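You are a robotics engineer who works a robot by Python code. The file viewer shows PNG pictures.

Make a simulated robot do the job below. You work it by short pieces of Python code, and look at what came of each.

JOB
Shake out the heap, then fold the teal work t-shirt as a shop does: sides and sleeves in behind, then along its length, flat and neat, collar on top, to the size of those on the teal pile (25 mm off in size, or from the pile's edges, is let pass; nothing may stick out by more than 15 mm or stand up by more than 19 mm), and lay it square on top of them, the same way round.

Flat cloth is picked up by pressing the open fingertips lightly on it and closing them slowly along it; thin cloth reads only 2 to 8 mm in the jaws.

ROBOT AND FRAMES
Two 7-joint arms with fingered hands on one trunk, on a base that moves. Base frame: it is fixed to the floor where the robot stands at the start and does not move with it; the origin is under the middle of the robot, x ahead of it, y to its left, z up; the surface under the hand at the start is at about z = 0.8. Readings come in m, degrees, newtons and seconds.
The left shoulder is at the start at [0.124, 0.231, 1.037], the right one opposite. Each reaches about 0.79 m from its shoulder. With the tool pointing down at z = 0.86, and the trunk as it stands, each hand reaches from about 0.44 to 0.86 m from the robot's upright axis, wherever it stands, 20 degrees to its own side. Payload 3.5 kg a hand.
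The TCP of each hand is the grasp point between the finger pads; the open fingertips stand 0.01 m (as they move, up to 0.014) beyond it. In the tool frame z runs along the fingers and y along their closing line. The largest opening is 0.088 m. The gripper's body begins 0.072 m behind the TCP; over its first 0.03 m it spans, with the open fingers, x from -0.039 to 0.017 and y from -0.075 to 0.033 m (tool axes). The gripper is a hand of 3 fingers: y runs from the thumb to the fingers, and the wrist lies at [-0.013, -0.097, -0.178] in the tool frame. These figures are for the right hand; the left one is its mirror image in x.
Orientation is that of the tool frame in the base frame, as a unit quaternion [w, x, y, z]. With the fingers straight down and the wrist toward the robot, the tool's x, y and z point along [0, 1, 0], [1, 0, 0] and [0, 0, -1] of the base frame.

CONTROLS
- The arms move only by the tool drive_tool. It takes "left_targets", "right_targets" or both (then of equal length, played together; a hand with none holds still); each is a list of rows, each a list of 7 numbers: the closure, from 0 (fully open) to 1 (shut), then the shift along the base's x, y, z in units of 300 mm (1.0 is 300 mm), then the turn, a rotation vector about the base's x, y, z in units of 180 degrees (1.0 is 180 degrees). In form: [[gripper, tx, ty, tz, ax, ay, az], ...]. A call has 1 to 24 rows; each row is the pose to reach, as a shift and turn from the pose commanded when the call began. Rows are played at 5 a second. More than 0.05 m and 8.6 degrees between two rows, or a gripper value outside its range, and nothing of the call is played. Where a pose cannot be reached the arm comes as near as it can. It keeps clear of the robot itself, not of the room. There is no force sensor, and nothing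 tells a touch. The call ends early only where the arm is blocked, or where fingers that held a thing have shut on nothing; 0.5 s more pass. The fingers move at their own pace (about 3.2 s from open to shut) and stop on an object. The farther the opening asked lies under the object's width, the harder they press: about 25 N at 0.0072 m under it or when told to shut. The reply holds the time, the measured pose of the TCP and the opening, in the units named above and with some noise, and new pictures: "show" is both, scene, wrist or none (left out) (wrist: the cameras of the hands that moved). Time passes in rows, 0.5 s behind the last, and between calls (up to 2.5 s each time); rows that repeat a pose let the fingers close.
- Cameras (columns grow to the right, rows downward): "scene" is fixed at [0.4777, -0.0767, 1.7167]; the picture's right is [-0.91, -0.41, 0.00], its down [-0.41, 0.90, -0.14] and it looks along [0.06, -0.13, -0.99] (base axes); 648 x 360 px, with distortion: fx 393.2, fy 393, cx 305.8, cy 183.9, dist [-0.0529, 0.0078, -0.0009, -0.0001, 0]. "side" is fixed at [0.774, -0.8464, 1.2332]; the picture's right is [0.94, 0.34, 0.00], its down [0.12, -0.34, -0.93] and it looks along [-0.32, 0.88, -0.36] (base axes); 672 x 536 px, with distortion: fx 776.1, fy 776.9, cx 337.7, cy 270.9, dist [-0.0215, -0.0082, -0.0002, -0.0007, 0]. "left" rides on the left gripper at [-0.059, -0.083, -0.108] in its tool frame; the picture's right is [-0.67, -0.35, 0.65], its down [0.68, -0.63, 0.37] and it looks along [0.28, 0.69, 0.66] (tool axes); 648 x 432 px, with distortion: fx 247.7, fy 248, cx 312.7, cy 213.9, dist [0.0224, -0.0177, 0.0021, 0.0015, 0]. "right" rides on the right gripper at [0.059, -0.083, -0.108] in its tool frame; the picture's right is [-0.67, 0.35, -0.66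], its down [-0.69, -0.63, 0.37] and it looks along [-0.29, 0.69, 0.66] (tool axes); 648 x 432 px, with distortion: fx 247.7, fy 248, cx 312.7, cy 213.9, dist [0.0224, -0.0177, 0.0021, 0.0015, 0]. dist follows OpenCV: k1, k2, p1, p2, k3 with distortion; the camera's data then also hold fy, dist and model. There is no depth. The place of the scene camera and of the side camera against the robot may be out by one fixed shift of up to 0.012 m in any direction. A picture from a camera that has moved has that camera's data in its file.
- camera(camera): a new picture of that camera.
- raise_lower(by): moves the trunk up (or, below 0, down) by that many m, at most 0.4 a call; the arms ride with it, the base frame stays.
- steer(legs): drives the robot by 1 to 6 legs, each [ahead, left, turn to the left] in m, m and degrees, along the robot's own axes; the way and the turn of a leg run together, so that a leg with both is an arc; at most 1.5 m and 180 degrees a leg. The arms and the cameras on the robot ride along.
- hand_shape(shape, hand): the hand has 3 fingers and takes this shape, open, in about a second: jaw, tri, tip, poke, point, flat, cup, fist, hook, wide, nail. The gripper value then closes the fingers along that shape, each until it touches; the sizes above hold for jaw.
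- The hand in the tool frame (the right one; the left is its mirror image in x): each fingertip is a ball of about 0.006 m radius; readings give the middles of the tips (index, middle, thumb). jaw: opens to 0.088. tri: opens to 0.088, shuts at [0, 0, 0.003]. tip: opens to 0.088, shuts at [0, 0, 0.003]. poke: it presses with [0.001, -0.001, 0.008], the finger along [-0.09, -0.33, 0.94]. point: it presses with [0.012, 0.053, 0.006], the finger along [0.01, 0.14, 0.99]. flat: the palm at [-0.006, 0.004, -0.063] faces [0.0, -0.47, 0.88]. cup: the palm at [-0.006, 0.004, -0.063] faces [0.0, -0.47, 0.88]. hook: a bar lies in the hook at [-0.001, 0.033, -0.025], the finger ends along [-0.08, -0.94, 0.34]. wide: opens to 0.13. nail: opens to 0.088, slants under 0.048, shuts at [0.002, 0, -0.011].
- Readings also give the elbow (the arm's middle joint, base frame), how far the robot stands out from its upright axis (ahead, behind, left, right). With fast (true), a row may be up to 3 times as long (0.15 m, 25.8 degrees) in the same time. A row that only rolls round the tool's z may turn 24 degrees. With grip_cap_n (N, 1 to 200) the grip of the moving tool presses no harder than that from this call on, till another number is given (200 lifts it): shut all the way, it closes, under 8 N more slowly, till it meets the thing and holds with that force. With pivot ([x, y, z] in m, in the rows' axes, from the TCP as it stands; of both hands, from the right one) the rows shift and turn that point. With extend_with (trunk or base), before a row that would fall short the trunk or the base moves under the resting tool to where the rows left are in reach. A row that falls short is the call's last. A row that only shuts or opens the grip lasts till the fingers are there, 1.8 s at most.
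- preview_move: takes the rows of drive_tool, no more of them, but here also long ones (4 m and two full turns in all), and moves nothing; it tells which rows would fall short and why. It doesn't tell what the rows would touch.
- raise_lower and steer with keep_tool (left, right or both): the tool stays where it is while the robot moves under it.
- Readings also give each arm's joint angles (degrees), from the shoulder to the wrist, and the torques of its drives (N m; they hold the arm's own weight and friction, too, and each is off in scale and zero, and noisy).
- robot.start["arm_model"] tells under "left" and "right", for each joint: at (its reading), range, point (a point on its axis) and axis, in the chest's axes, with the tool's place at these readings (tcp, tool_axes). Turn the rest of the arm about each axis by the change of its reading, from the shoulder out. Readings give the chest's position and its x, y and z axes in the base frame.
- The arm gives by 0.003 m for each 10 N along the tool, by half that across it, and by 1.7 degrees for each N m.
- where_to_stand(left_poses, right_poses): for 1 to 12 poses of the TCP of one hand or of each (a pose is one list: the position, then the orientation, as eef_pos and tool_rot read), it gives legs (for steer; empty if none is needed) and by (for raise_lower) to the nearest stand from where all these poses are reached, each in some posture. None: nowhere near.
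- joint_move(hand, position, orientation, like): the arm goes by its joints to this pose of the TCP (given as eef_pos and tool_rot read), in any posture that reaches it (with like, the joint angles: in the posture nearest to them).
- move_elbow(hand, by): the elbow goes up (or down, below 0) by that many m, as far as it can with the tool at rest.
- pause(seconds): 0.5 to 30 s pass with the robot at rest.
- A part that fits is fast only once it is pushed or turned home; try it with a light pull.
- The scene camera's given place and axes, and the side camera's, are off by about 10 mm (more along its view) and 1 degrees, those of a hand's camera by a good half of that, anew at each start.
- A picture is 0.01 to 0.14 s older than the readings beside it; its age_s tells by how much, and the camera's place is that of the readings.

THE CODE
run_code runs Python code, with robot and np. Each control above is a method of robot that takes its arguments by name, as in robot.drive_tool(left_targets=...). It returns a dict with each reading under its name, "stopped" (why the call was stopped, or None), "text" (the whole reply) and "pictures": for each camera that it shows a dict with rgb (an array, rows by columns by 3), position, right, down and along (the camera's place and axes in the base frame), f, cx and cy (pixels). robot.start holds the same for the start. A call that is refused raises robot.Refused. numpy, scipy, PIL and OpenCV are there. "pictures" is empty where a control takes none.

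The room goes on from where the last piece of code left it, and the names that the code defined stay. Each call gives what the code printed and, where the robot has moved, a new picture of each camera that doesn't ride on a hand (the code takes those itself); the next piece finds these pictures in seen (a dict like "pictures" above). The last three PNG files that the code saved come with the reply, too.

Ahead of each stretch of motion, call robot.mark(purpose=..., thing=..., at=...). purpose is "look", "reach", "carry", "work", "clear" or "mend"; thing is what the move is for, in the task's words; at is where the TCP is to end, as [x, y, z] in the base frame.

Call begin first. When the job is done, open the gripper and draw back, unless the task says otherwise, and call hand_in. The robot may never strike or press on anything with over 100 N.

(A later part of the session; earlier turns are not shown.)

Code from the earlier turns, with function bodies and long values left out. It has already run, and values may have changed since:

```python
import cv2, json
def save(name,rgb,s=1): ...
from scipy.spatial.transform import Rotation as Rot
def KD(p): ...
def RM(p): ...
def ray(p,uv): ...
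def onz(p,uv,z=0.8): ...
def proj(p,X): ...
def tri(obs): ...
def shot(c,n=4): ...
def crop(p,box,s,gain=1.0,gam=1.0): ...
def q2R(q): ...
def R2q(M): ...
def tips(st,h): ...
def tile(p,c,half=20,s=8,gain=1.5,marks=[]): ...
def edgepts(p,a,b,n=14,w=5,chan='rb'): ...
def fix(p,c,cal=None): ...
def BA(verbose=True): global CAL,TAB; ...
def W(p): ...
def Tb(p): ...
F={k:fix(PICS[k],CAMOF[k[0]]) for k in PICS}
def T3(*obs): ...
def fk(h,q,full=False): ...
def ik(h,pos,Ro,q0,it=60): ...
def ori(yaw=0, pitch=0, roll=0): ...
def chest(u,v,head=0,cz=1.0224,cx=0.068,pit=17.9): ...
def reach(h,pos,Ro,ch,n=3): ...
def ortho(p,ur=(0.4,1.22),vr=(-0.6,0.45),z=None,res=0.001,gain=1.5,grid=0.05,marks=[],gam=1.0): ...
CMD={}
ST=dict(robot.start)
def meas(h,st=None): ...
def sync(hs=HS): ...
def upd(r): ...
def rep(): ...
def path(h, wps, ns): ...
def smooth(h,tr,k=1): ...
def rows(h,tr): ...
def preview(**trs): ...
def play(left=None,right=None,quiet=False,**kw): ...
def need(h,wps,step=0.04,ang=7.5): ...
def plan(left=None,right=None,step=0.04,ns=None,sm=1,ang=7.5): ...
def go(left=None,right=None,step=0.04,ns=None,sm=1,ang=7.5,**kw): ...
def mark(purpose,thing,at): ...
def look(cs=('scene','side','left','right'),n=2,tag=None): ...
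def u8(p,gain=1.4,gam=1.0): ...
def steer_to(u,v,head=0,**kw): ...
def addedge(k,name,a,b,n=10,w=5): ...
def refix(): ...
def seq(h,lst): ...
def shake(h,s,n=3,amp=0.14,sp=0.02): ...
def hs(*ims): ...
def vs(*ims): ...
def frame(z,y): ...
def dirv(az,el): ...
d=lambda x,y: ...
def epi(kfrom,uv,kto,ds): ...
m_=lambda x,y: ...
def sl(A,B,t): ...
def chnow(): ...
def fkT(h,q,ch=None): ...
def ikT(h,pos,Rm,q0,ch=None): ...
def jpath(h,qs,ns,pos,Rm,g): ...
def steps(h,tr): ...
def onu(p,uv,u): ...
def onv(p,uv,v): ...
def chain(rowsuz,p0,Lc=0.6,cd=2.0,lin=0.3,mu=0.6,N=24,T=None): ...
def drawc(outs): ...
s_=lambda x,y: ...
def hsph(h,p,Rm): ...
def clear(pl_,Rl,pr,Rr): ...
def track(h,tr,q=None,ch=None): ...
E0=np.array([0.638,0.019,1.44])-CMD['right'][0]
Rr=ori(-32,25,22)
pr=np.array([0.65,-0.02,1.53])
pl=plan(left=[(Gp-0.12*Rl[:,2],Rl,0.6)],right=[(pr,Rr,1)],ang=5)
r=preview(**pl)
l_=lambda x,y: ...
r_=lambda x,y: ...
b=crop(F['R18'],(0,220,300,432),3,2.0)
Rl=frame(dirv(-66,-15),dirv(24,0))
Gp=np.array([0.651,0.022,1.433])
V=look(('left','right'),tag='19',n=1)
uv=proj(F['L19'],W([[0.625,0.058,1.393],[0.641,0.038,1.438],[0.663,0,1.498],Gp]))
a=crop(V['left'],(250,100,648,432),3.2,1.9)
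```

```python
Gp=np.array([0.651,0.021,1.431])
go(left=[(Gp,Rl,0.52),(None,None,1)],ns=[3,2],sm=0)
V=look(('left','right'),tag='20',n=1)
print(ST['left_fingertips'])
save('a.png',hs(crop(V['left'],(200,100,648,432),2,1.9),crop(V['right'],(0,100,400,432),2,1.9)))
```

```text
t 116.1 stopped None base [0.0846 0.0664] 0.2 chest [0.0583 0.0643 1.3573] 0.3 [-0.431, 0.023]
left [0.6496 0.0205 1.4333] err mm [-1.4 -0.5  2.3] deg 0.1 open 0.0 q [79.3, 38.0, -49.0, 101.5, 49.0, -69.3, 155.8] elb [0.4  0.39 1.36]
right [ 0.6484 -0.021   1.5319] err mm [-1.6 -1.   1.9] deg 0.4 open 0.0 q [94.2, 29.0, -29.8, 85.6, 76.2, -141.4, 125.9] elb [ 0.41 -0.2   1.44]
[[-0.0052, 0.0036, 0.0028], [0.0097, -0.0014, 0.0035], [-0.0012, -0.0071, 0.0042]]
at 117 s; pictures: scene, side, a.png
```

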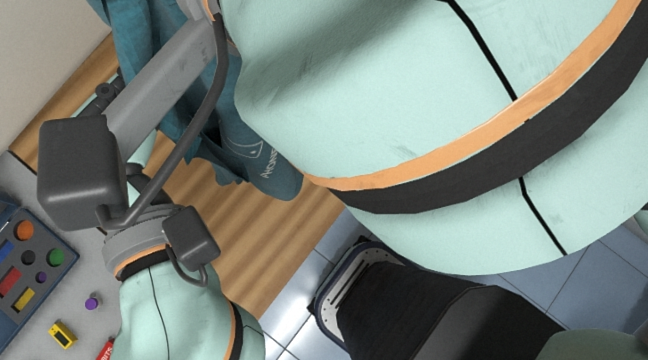

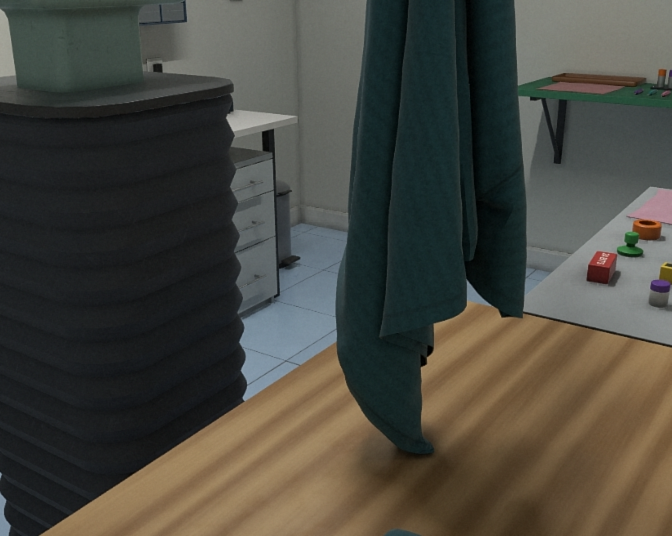

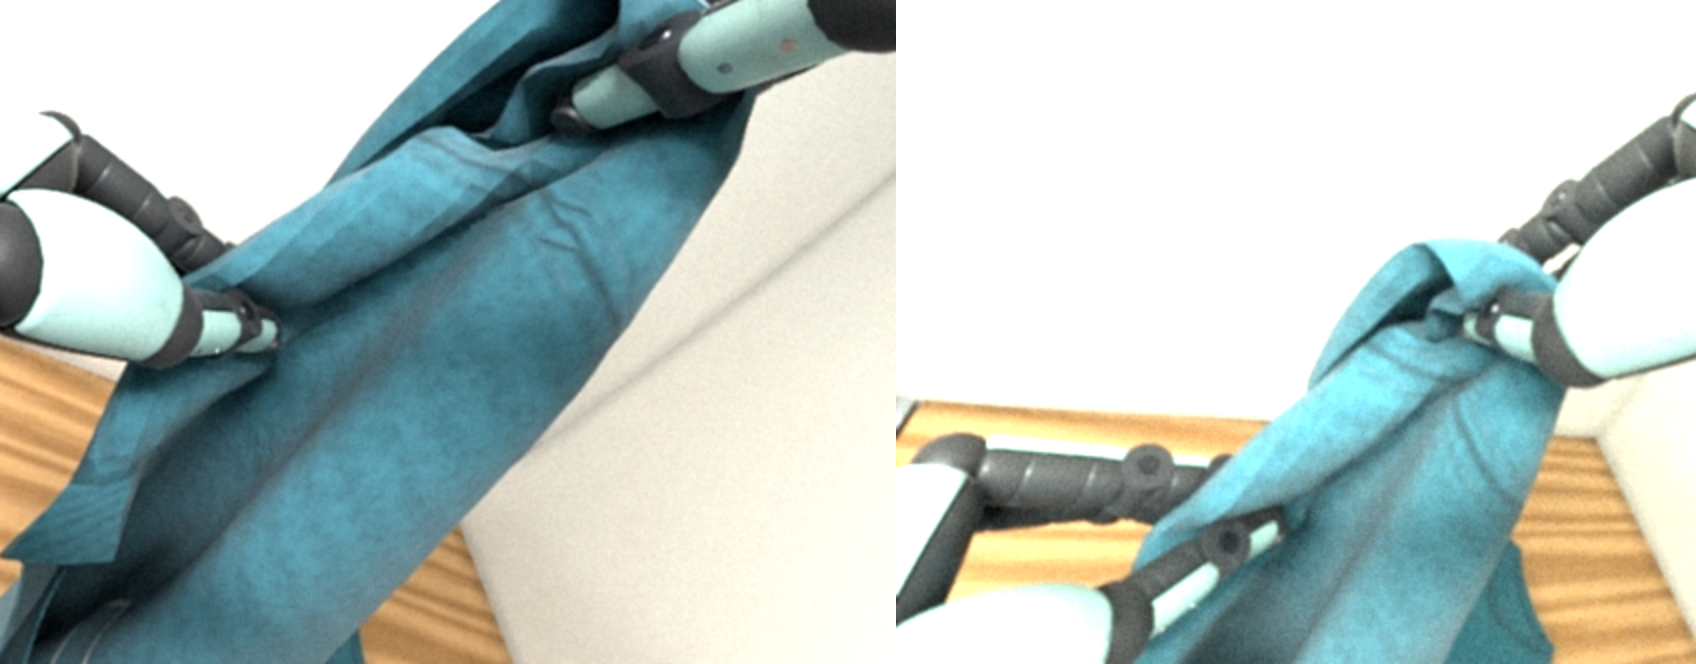

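```python
OLH=frame(dirv(-72,-35),dirv(15,-20));PL=np.array([0.60,0.08,1.56])
OR2=ori(50,35,15)
pl=plan(left=[([0.625,0.05,1.475],sl(CMD['left'][1],OLH,0.5),1),([0.60,0.08,1.54],OLH,1),(None,None,1),([0.61,0.08,1.60],None,1)],
        right=[([0.675,-0.005,1.535],sl(CMD['right'][1],OR2,0.55),1),([0.67,0.025,1.51],OR2,1),([0.668,0.02,1.508],None,0.55),([0.62,-0.16,1.47],ori(45,45,0),0.5)],ns=[7,6,5,6],sm=1)
print([round(float(clear(a[0],a[1],b[0],b[1])),3) for a,b in zip(pl['left'],pl['right'])])
print([round(float(np.linalg.norm(a[0]-b[0])),3) for a,b in zip(pl['left'],pl['right'])])
mark('work','fold the first sleeve in behind',[0.67,0.025,1.51])
r=preview(**pl)
```

```text
[0.01, -0.0, -0.005, -0.005, 0.003, 0.014, 0.028, 0.043, 0.055, 0.053, 0.054, 0.057, 0.061, 0.063, 0.064, 0.064, 0.065, 0.07, 0.087, 0.109, 0.136, 0.166, 0.197, 0.23]
[0.103, 0.1, 0.097, 0.095, 0.094, 0.095, 0.093, 0.089, 0.084, 0.083, 0.084, 0.088, 0.092, 0.094, 0.095, 0.095, 0.096, 0.101, 0.118, 0.145, 0.175, 0.207, 0.24, 0.273]
every row is in reach
left fingertips at the last pose, as now bent (base frame): [[0.616, -0.073, 1.604], [0.606, -0.066, 1.592], [0.604, -0.073, 1.602]]
right fingertips at the last pose, as now bent (base frame): [[0.565, -0.295, 1.472], [0.569, -0.312, 1.47], [0.559, -0.304, 1.466]]
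at 117 s; pictures: scene, side
```

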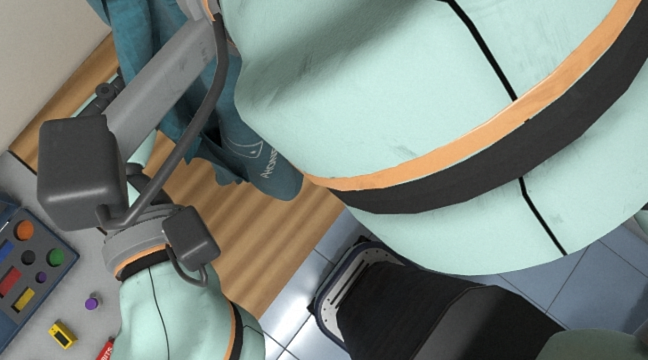

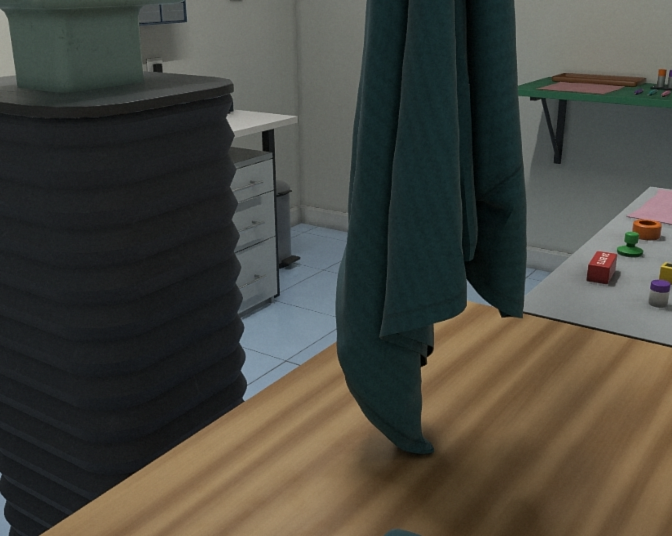

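```python
pl=plan(left=[([0.635,0.03,1.455],sl(CMD['left'][1],OLH,0.1),1),([0.60,0.08,1.54],OLH,1),(None,None,1),([0.605,0.085,1.56],None,1),([0.61,0.08,1.60],None,1)],
        right=[([0.655,-0.02,1.545],sl(CMD['right'][1],OR2,0.55),1),([0.67,0.025,1.51],OR2,1),([0.668,0.02,1.508],None,0.55),([0.645,-0.05,1.545],None,0.5),([0.61,-0.19,1.48],ori(45,45,0),0.5)],ns=[7,6,5,3,4],sm=1)
print([round(float(clear(a[0],a[1],b[0],b[1])),3) for a,b in zip(pl['left'],pl['right'])])
print([round(float(np.linalg.norm(a[0]-b[0])),3) for a,b in zip(pl['left'],pl['right'])])
r=preview(**pl)
if 'every row' in r['text']:
    play(**pl)
    V=look(tag='21',n=1)
    save('a.png',np.hstack([u8(V['left']),u8(V['right'])]),1.2)
```

```text
[0.017, 0.014, 0.015, 0.019, 0.027, 0.036, 0.046, 0.049, 0.052, 0.047, 0.047, 0.053, 0.06, 0.063, 0.064, 0.064, 0.065, 0.068, 0.078, 0.095, 0.118, 0.149, 0.183, 0.218, 0.256]
[0.106, 0.106, 0.105, 0.105, 0.105, 0.105, 0.101, 0.091, 0.081, 0.075, 0.076, 0.083, 0.091, 0.094, 0.095, 0.095, 0.096, 0.098, 0.107, 0.122, 0.145, 0.176, 0.214, 0.254, 0.295]
every row is in reach
left fingertips at the last pose, as now bent (base frame): [[0.615, -0.072, 1.594], [0.605, -0.064, 1.582], [0.603, -0.071, 1.592]]
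right fingertips at the last pose, as now bent (base frame): [[0.564, -0.289, 1.498], [0.57, -0.306, 1.495], [0.559, -0.299, 1.492]]
t 123.2 stopped None base [0.0846 0.0664] 0.2 chest [0.0574 0.0625 1.3573] 0.3 [-0.431, 0.023]
left [0.6081 0.0786 1.6021] err mm [-1.9 -1.4  2.1] deg 0.5 open 0.0 q [110.8, 43.5, -46.4, 74.3, 109.3, -102.1, 140.7] elb [0.37 0.37 1.53]
right [ 0.608  -0.1912  1.4817] err mm [-2.  -1.2  1.7] deg 0.5 open 0.0422 q [54.8, 44.7, 14.5, 96.5, 107.1, -92.2, 16.0] elb [ 0.34 -0.35  1.29]
at 124 s; pictures: scene, side, a.png
```

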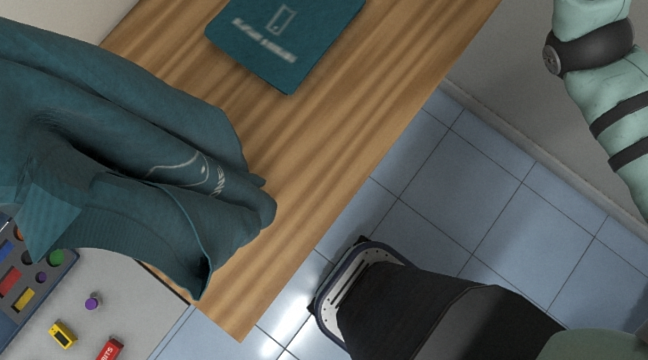

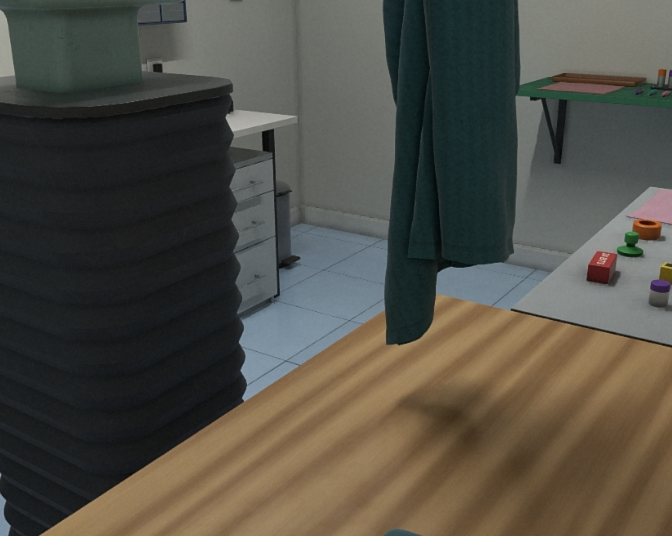

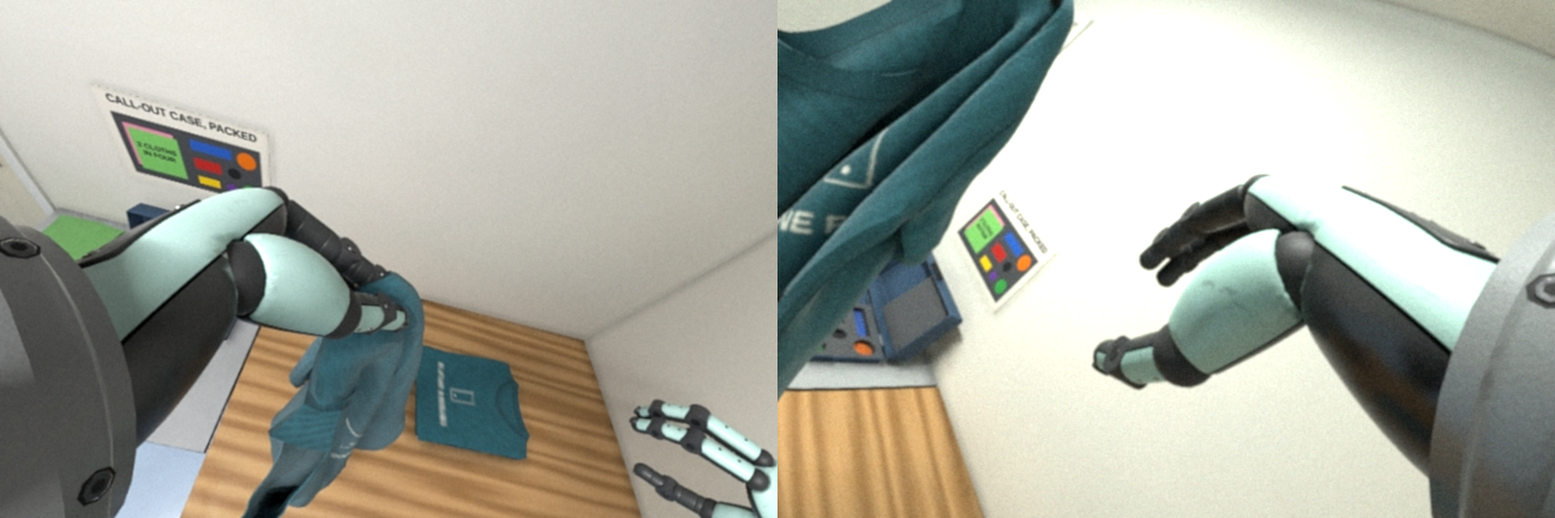

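```python
mark('reach','hem of the teal work t-shirt, at the first fold line',[0.6,-0.15,0.98])
ORB=frame(dirv(78,0),dirv(-12,0))
pl=plan(right=[([0.59,-0.15,0.98],ORB,0.5)],step=0.045)
r=preview(**pl)
if 'every row' in r['text']:
    play(**pl)
    V=look(tag='22',n=1)
    save('a.png',hs(crop(V['right'],(0,60,400,432),2.6,2.4),crop(V['side'],(350,120,560,400),3.4,3.2)))
    save('b.png',hs(crop(V['scene'],(100,60,330,310),3.4,2.0),crop(V['left'],(200,200,460,432),3.4,2.0)))
```

```text
every row is in reach
right fingertips at the last pose, as now bent (base frame): [[0.562, -0.296, 0.986], [0.562, -0.295, 0.972], [0.511, -0.271, 0.981]]
t 128.0 stopped None base [0.0846 0.0664] 0.2 chest [0.0572 0.0635 1.3578] 0.2 [-0.431, 0.023]
left [0.6086 0.0801 1.6019] err mm [-1.4  0.1  1.9] deg 0.4 open 0.0 q [110.7, 43.5, -46.4, 74.2, 109.2, -102.0, 140.6] elb [0.37 0.37 1.53]
right [ 0.5889 -0.1506  0.9811] err mm [-1.1 -0.6  1.1] deg 0.3 open 0.0422 q [13.8, 11.1, 13.7, 57.6, 127.7, -66.8, -1.9] elb [ 0.2  -0.24  1.08]
at 128 s; pictures: scene, side, a.png, b.png
```

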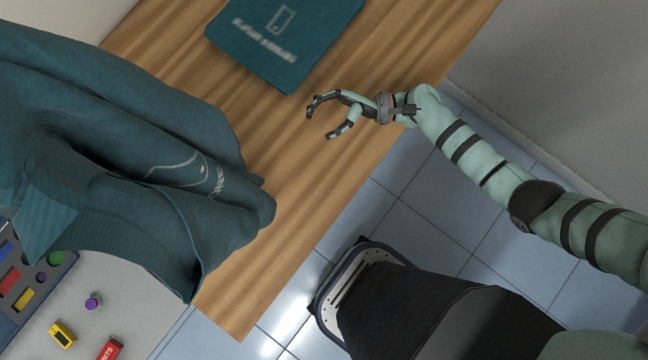

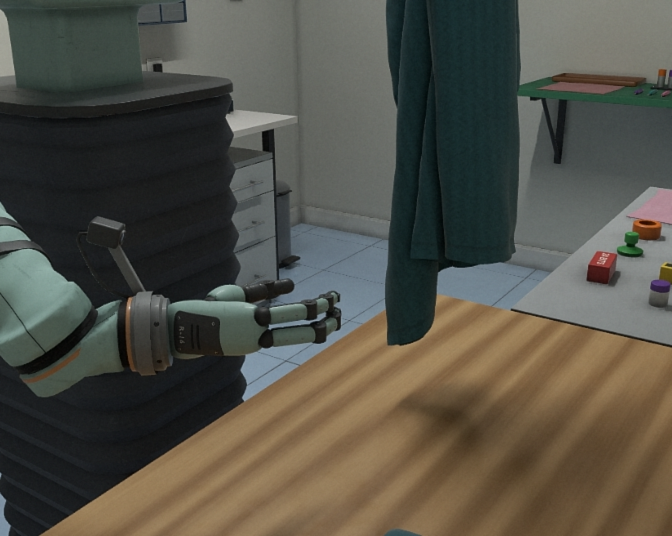

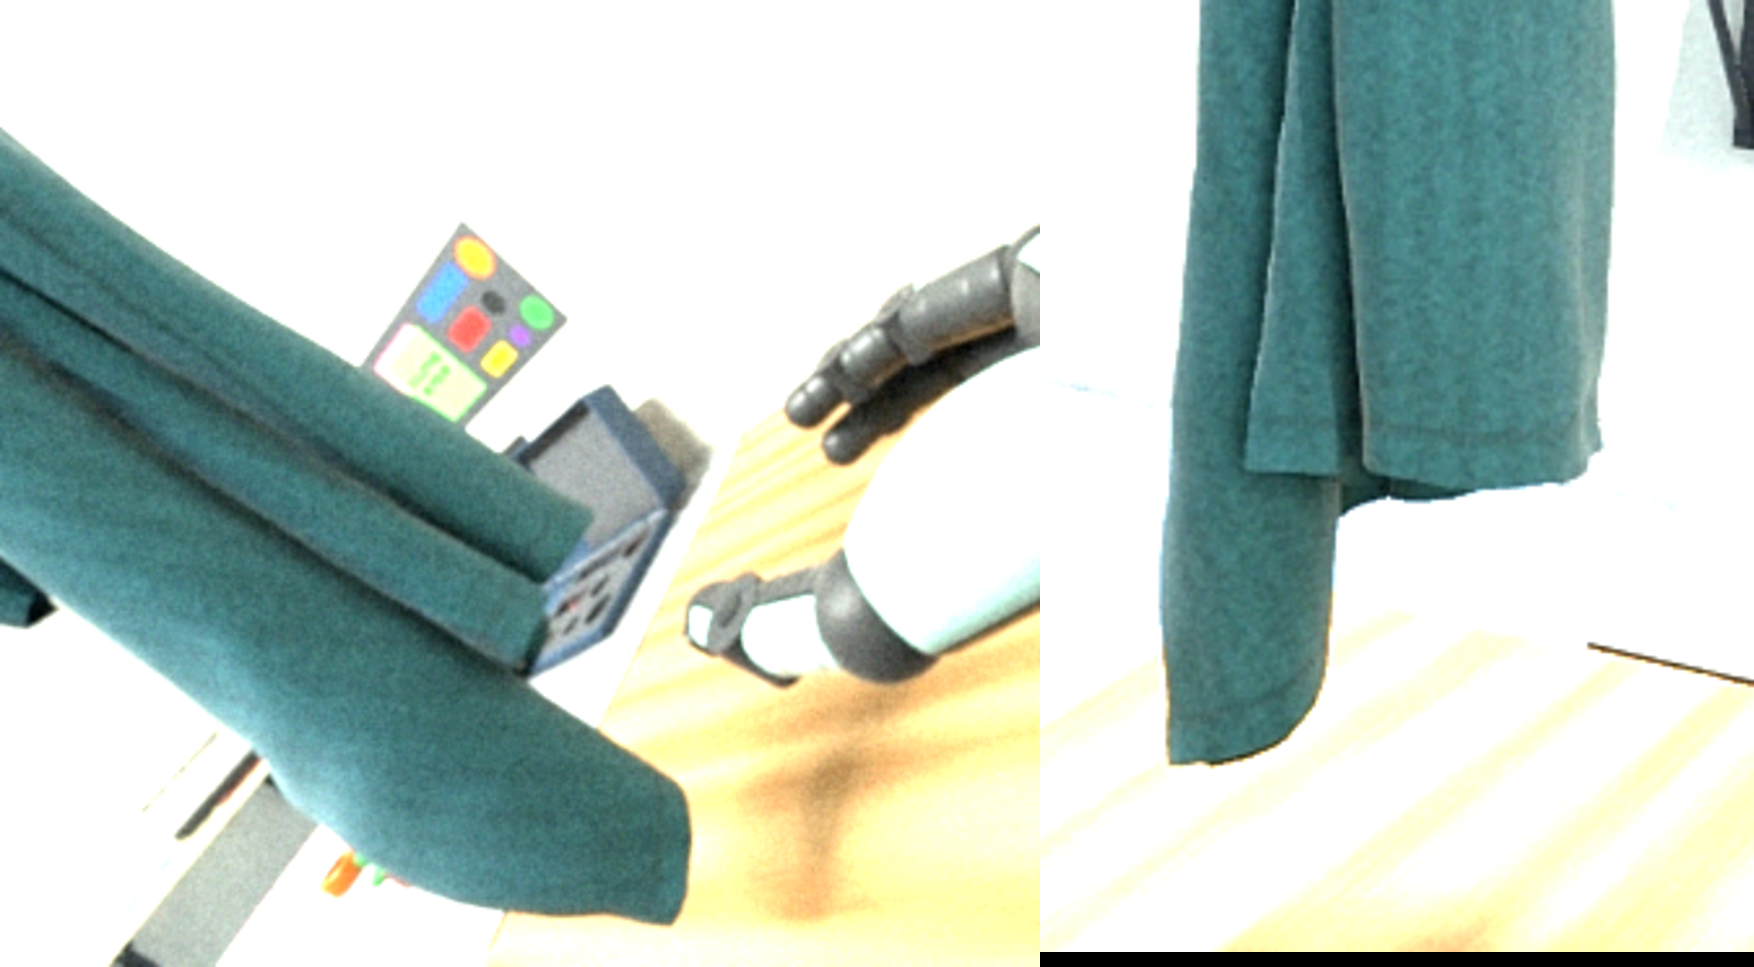

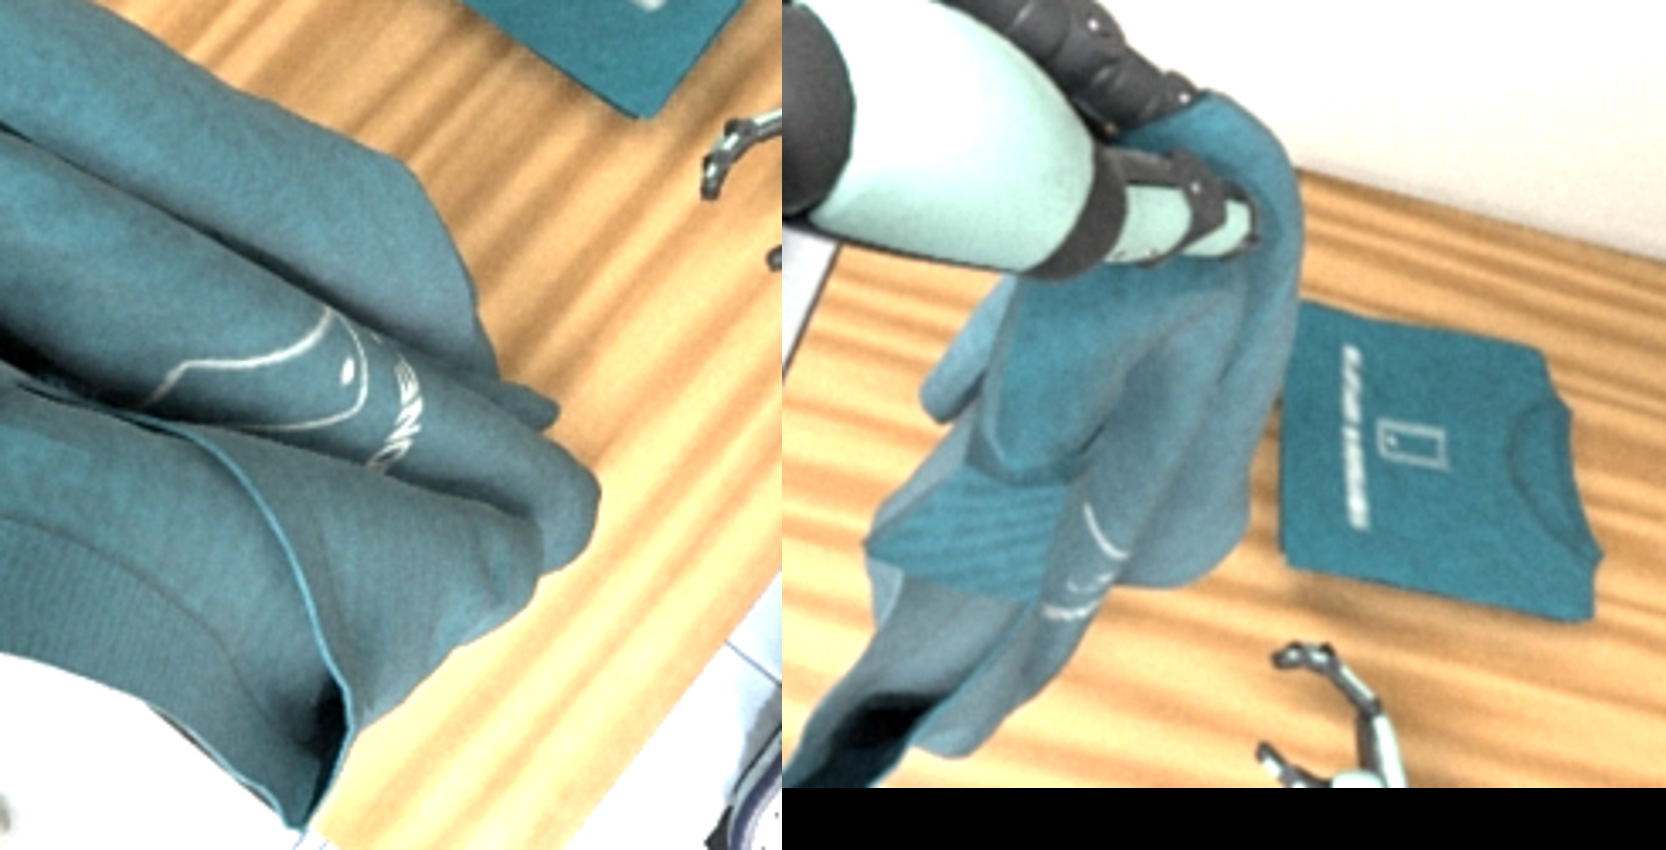

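```python
V=look(('side','right'),tag='23',n=6)
def enh(p,box,s,lo=2,hi=98):
    x0,y0,x1,y1=box;a=p['rgb'][y0:y1,x0:x1].astype(np.float32)
    m=(a[...,2]>a[...,0]*1.25);g=a[...,1]+a[...,2]
    l,h=np.percentile(g[m],[lo,hi]);g=np.clip((g-l)/(h-l),0,1)*235+10
    g=cv2.resize(g,None,fx=s,fy=s,interpolation=cv2.INTER_CUBIC)
    return np.repeat(np.clip(g,0,255).astype(np.uint8)[...,None],3,2)
save('a.png',enh(V['side'],(370,0,540,350),3.6))
save('b.png',enh(V['right'],(0,100,280,430),4))
```

```text
at 128 s; pictures: a.png, b.png
```

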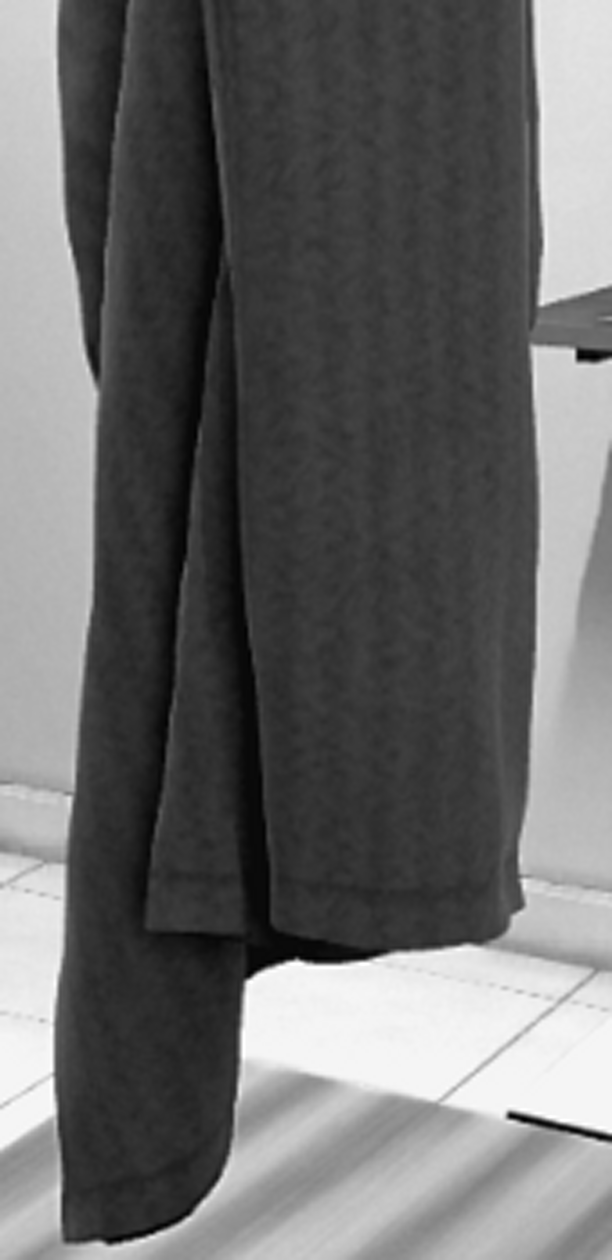

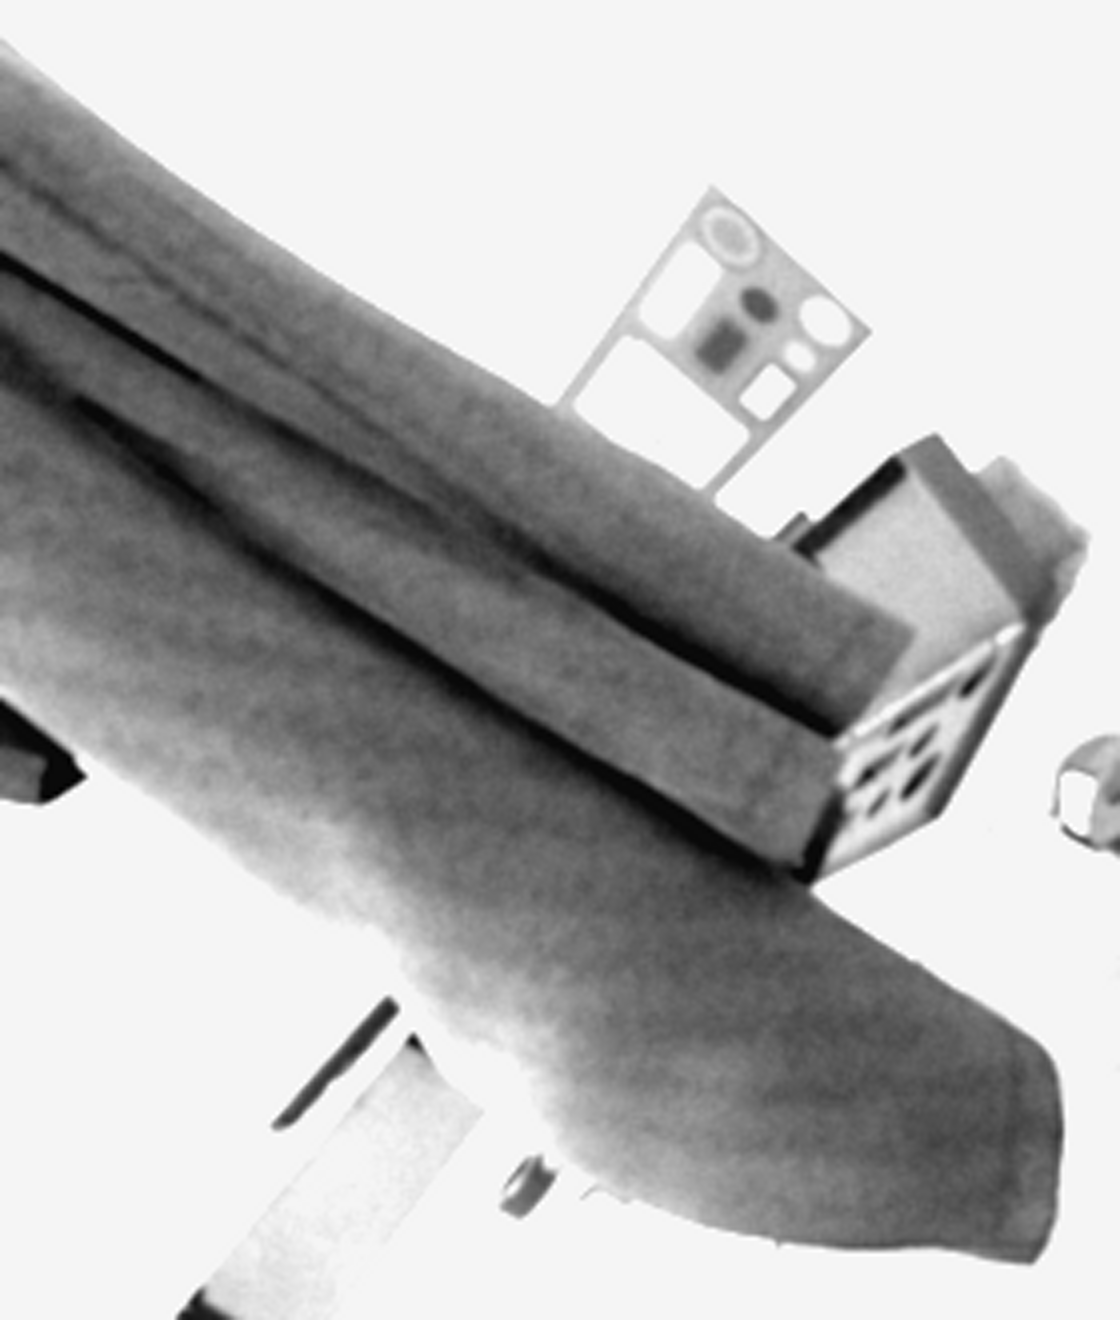

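```python
d=lambda x,y:('D23',(370+x/3.6-.36,y/3.6-.36));r_=lambda x,y:('R23',(x/4-.375,100+y/4-.375))
print('flute2 near',T3(d(147,932),r_(790,868)))
print('flute2 far',T3(d(245,938),r_(835,750)))
print('flute3 near',T3(d(275,925),r_(850,735)))
for q in((340,945),(400,950),(500,938)): print('flute3',q,T3(d(*q),r_(912,630)))
print('flute1 low',T3(d(65,1240),r_(1030,1260)),T3(d(235,1150),r_(1055,1060)))
for q in((147,932),(245,938),(275,925),(400,950),(500,938),(523,905),(300,958),(245,978)):
    print(q,[Tb(onz(F['D23'],[d(*q)[1]],z))[0][:2].round(3).tolist() for z in(0.99,0.98,0.97,0.96)])
for q in((790,868),(835,790),(835,745),(880,690),(912,630)):
    print(q,Tb(ray(F['R23'],[r_(*q)[1]])))
print(Tb(F['R23']['position']))
```

```text
flute2 near (array([0.6054, 0.0075, 0.9691]), [[0.0, -0.3], [0.4, 0.1]])
flute2 far (array([0.6355, 0.0077, 0.9747]), [[0.1, -1.9], [1.8, 0.6]])
flute3 near (array([0.6425, 0.0115, 0.9757]), [[-0.0, 1.0], [-0.8, -0.3]])
flute3 (340, 945) (array([ 0.6689, -0.004 ,  0.9808]), [[0.0, 0.1], [-0.0, -0.0]])
flute3 (400, 950) (array([0.6798, 0.0102, 0.9774]), [[0.0, -0.2], [0.2, 0.1]])
flute3 (500, 938) (array([0.6977, 0.0349, 0.9743]), [[-0.1, 2.1], [-1.4, -0.6]])
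flute1 low (array([0.5709, 0.0243, 0.8591]), [[0.4, -1.0], [1.1, 0.5]]) (array([0.616 , 0.0367, 0.8805]), [[-4.1, 11.5], [-10.2, -5.3]])
(147, 932) [[0.634, -0.045], [0.62, -0.02], [0.607, 0.004], [0.594, 0.029]]
(245, 938) [[0.657, -0.035], [0.644, -0.01], [0.632, 0.015], [0.62, 0.039]]
(275, 925) [[0.659, -0.022], [0.647, 0.003], [0.634, 0.028], [0.622, 0.054]]
(400, 950) [[0.694, -0.022], [0.683, 0.003], [0.672, 0.028], [0.661, 0.054]]
(500, 938) [[0.711, -0.001], [0.701, 0.025], [0.691, 0.052], [0.681, 0.078]]
(523, 905) [[0.707, 0.026], [0.696, 0.054], [0.686, 0.081], [0.676, 0.108]]
(300, 958) [[0.675, -0.041], [0.664, -0.016], [0.652, 0.008], [0.64, 0.033]]
(245, 978) [[0.67, -0.061], [0.658, -0.037], [0.646, -0.013], [0.635, 0.011]]
(790, 868) [[ 0.4095  0.8848 -0.2224]]
(835, 790) [[ 0.4708  0.8568 -0.2104]]
(835, 745) [[ 0.498   0.8472 -0.1853]]
(880, 690) [[ 0.5476  0.8164 -0.1835]]
(912, 630) [[ 0.596  0.785 -0.169]]
[ 0.4922 -0.2367  1.0309]
at 128 s; pictures: none, as the robot has not moved
```

```python
ORU=frame(dirv(85,42),dirv(-5,0))
Gp=np.array([0.65,0.035,1.07])
mark('reach','hem of the teal work t-shirt, at the first fold line',Gp)
pl=plan(left=[([0.61,0.08,1.68],None,1)],right=[(Gp-0.095*ORU[:,2],ORU,0.1)],step=0.03)
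print(Gp-0.095*ORU[:,2],hsph('right',*pl['right'][-1][:2])[0][6])
r=preview(**pl)
if 'every row' in r['text']:
    play(**pl)
    V=look(('side','right'),tag='24',n=3)
    save('a.png',crop(V['right'],(0,100,400,432),3.5,2.4))
```

```text
[ 0.6438 -0.0353  1.0064] [ 0.5364 -0.15    0.8777]
right hand would fall short: row 4, 5, 6 (row 4: the arm is stretched; short by 0.02 m and 7.0 degrees; the last pose is in reach with the trunk moved by -0.15 m; with extend_with the robot looks for a place from which the rows are in reach)
left fingertips at the last pose, as now bent (base frame): [[0.616, -0.073, 1.684], [0.606, -0.066, 1.672], [0.605, -0.073, 1.682]]
right fingertips at the last pose, as now bent (base frame): [[0.641, -0.198, 1.013], [0.644, -0.188, 1.003], [0.588, -0.176, 1.01]]
at 128 s; pictures: scene, side
```

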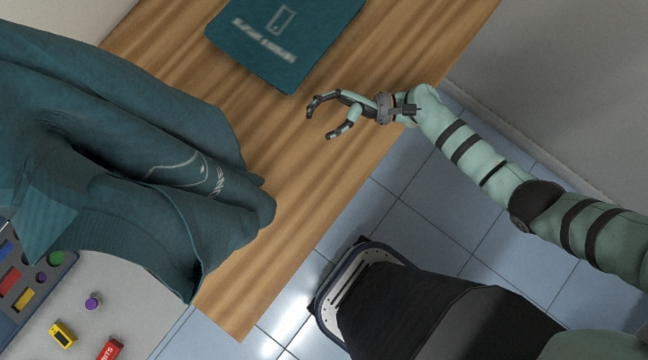

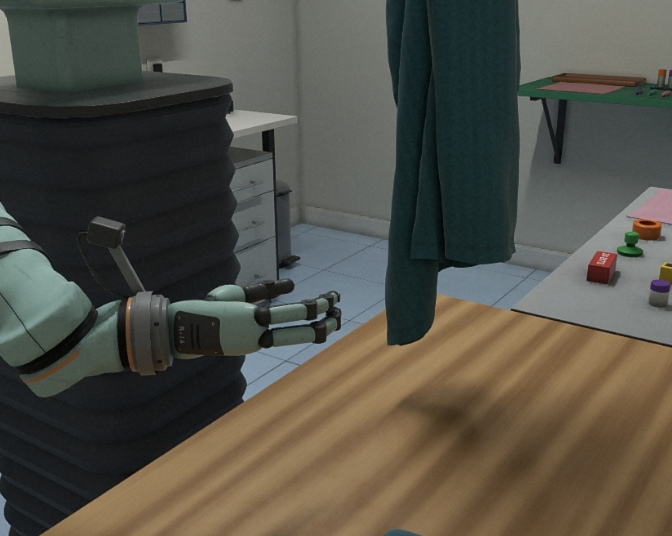

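```python
PL=np.array([0.52,0.07,1.745]);OLH2=frame(dirv(-72,-27),dirv(15,-20))
dL=PL-CMD['left'][0];Gp=np.array([0.65,0.035,0.99])+dL
mark('reach','hem of the teal work t-shirt, at the first fold line',Gp)
pl=plan(left=[(PL,OLH2,1)],right=[(Gp-0.11*ORU[:,2],ORU,0.1)],step=0.022)
print(Gp,hsph('right',*pl['right'][-1][:2])[0][6])
r=preview(**pl)
if 'every row' in r['text']:
    play(**pl);upd(robot.pause(seconds=2.0))
    V=look(('side','right'),tag='24',n=2)
    save('a.png',crop(V['right'],(0,100,400,432),3.5,2.4))
```

```text
[0.56  0.025 1.135] [ 0.4455 -0.1711  0.9326]
every row is in reach
left fingertips at the last pose, as now bent (base frame): [[0.526, -0.061, 1.749], [0.516, -0.055, 1.737], [0.515, -0.061, 1.747]]
right fingertips at the last pose, as now bent (base frame): [[0.548, -0.197, 1.068], [0.551, -0.187, 1.058], [0.495, -0.175, 1.065]]
t 130.1 stopped None base [0.0846 0.0664] 0.2 chest [0.0555 0.0641 1.3576] 0.2 [-0.431, 0.023]
left [0.5165 0.0709 1.7475] err mm [-3.5  0.9  2.5] deg 0.4 open 0.0 q [130.6, 41.8, -45.5, 59.0, 121.6, -112.1, 148.0] elb [0.31 0.34 1.61]
right [ 0.5514 -0.0569  1.0632] err mm [-1.5 -0.5  1.8] deg 0.3 open 0.0794 q [12.5, -2.4, 8.5, 56.6, 160.6, -79.7, 3.6] elb [ 0.19 -0.16  1.07]
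at 133 s; pictures: scene, side, a.png
```

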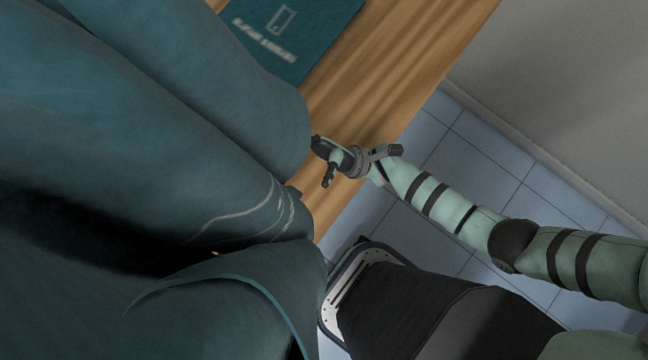

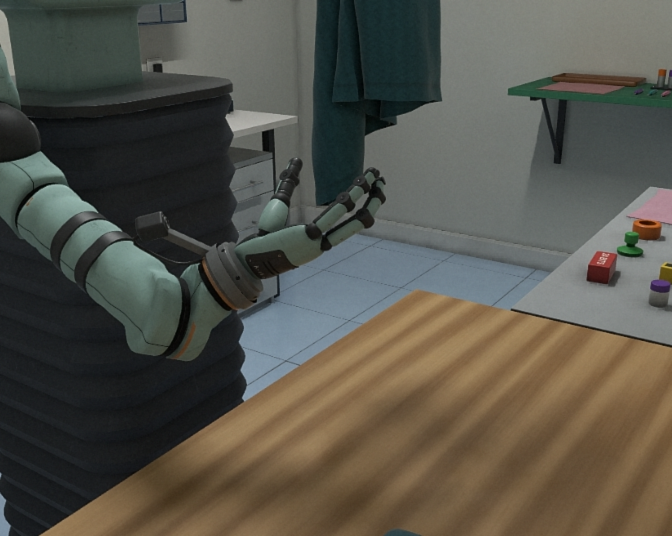

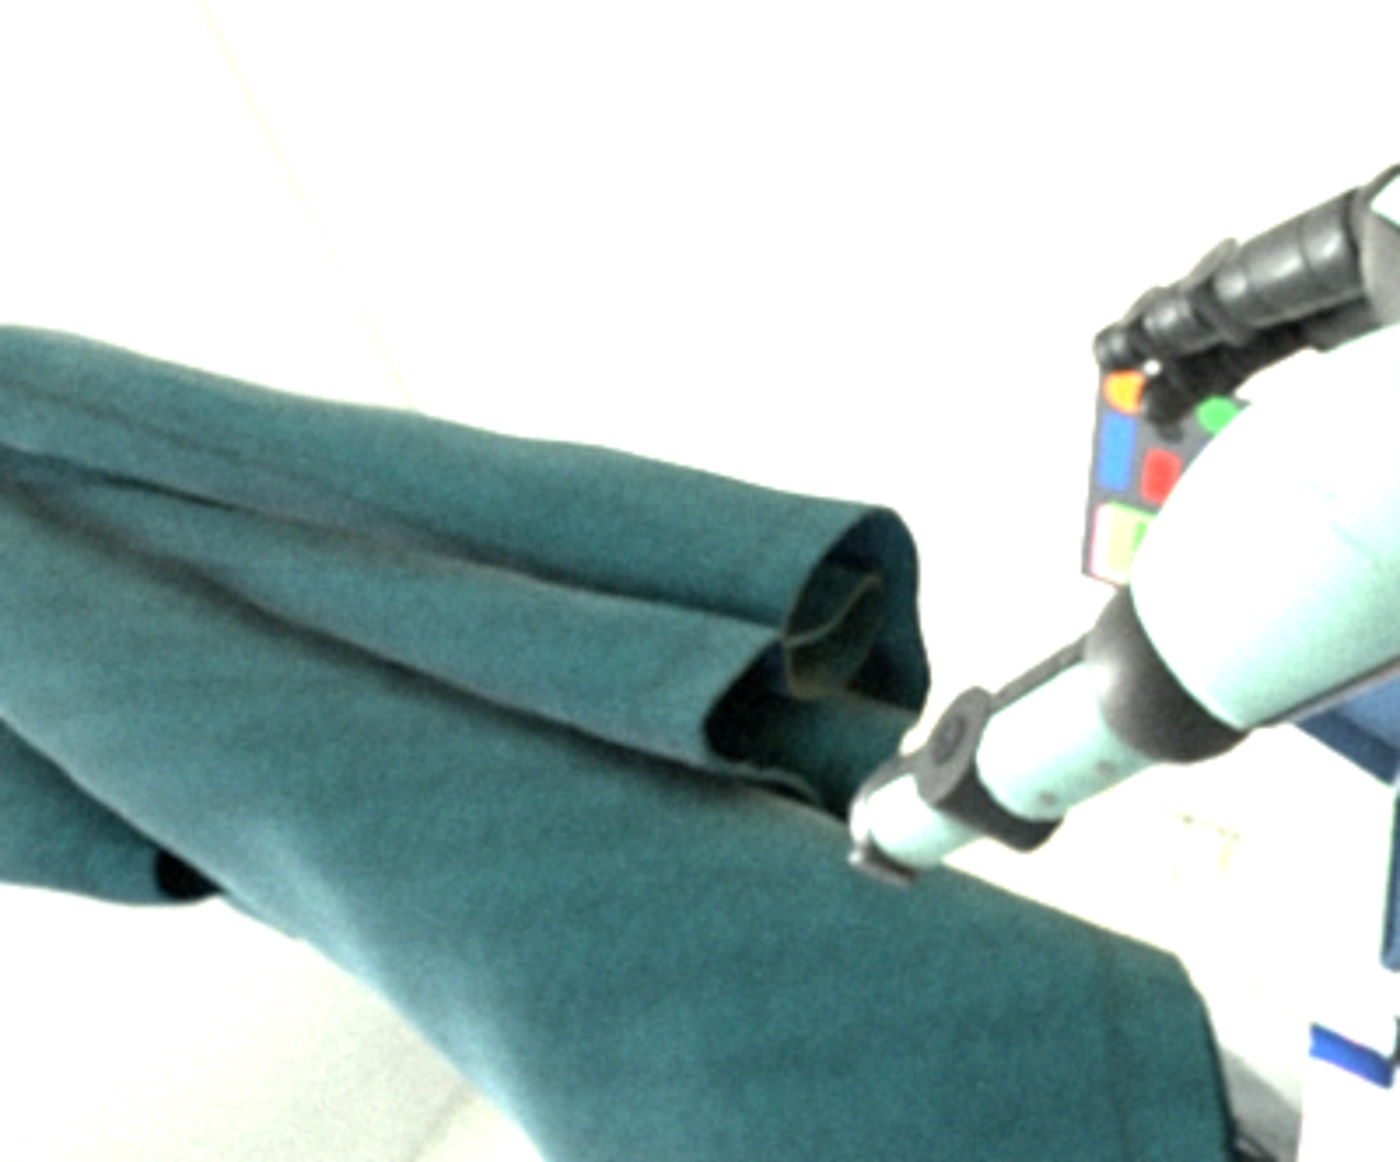

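```python
V=look(('side','right'),tag='25',n=8)
d=lambda x,y:('D25',(x,y));r_=lambda x,y:('R25',(x/3.5-.36,100+y/3.5-.36))
print(T3(d(334,101),r_(705,745)),T3(d(365,99),r_(780,635)),T3(d(400,103),r_(880,508)),T3(d(440,100),r_(928,680)))
save('a.png',hs(ortho(F['R25'],(0.46,0.66),(-0.05,0.17),1.117,0.00025,3.0,0.02,gam=0.8),crop(V['right'],(185,230,285,350),7,3.4,0.8)))
save('b.png',crop(V['side'],(300,40,460,220),6,4.0))
```

```text
(array([ 0.5236, -0.0037,  1.119 ]), [[0.8, 1.2], [-2.2, 0.2]]) (array([0.5536, 0.0037, 1.1236]), [[-0.2, -0.3], [0.5, -0.0]]) (array([0.5934, 0.002 , 1.1228]), [[-0.1, -0.1], [0.3, 0.0]]) (array([0.5967, 0.0784, 1.1159]), [[0.1, 0.2], [-0.1, 0.0]])
at 133 s; pictures: a.png, b.png
```

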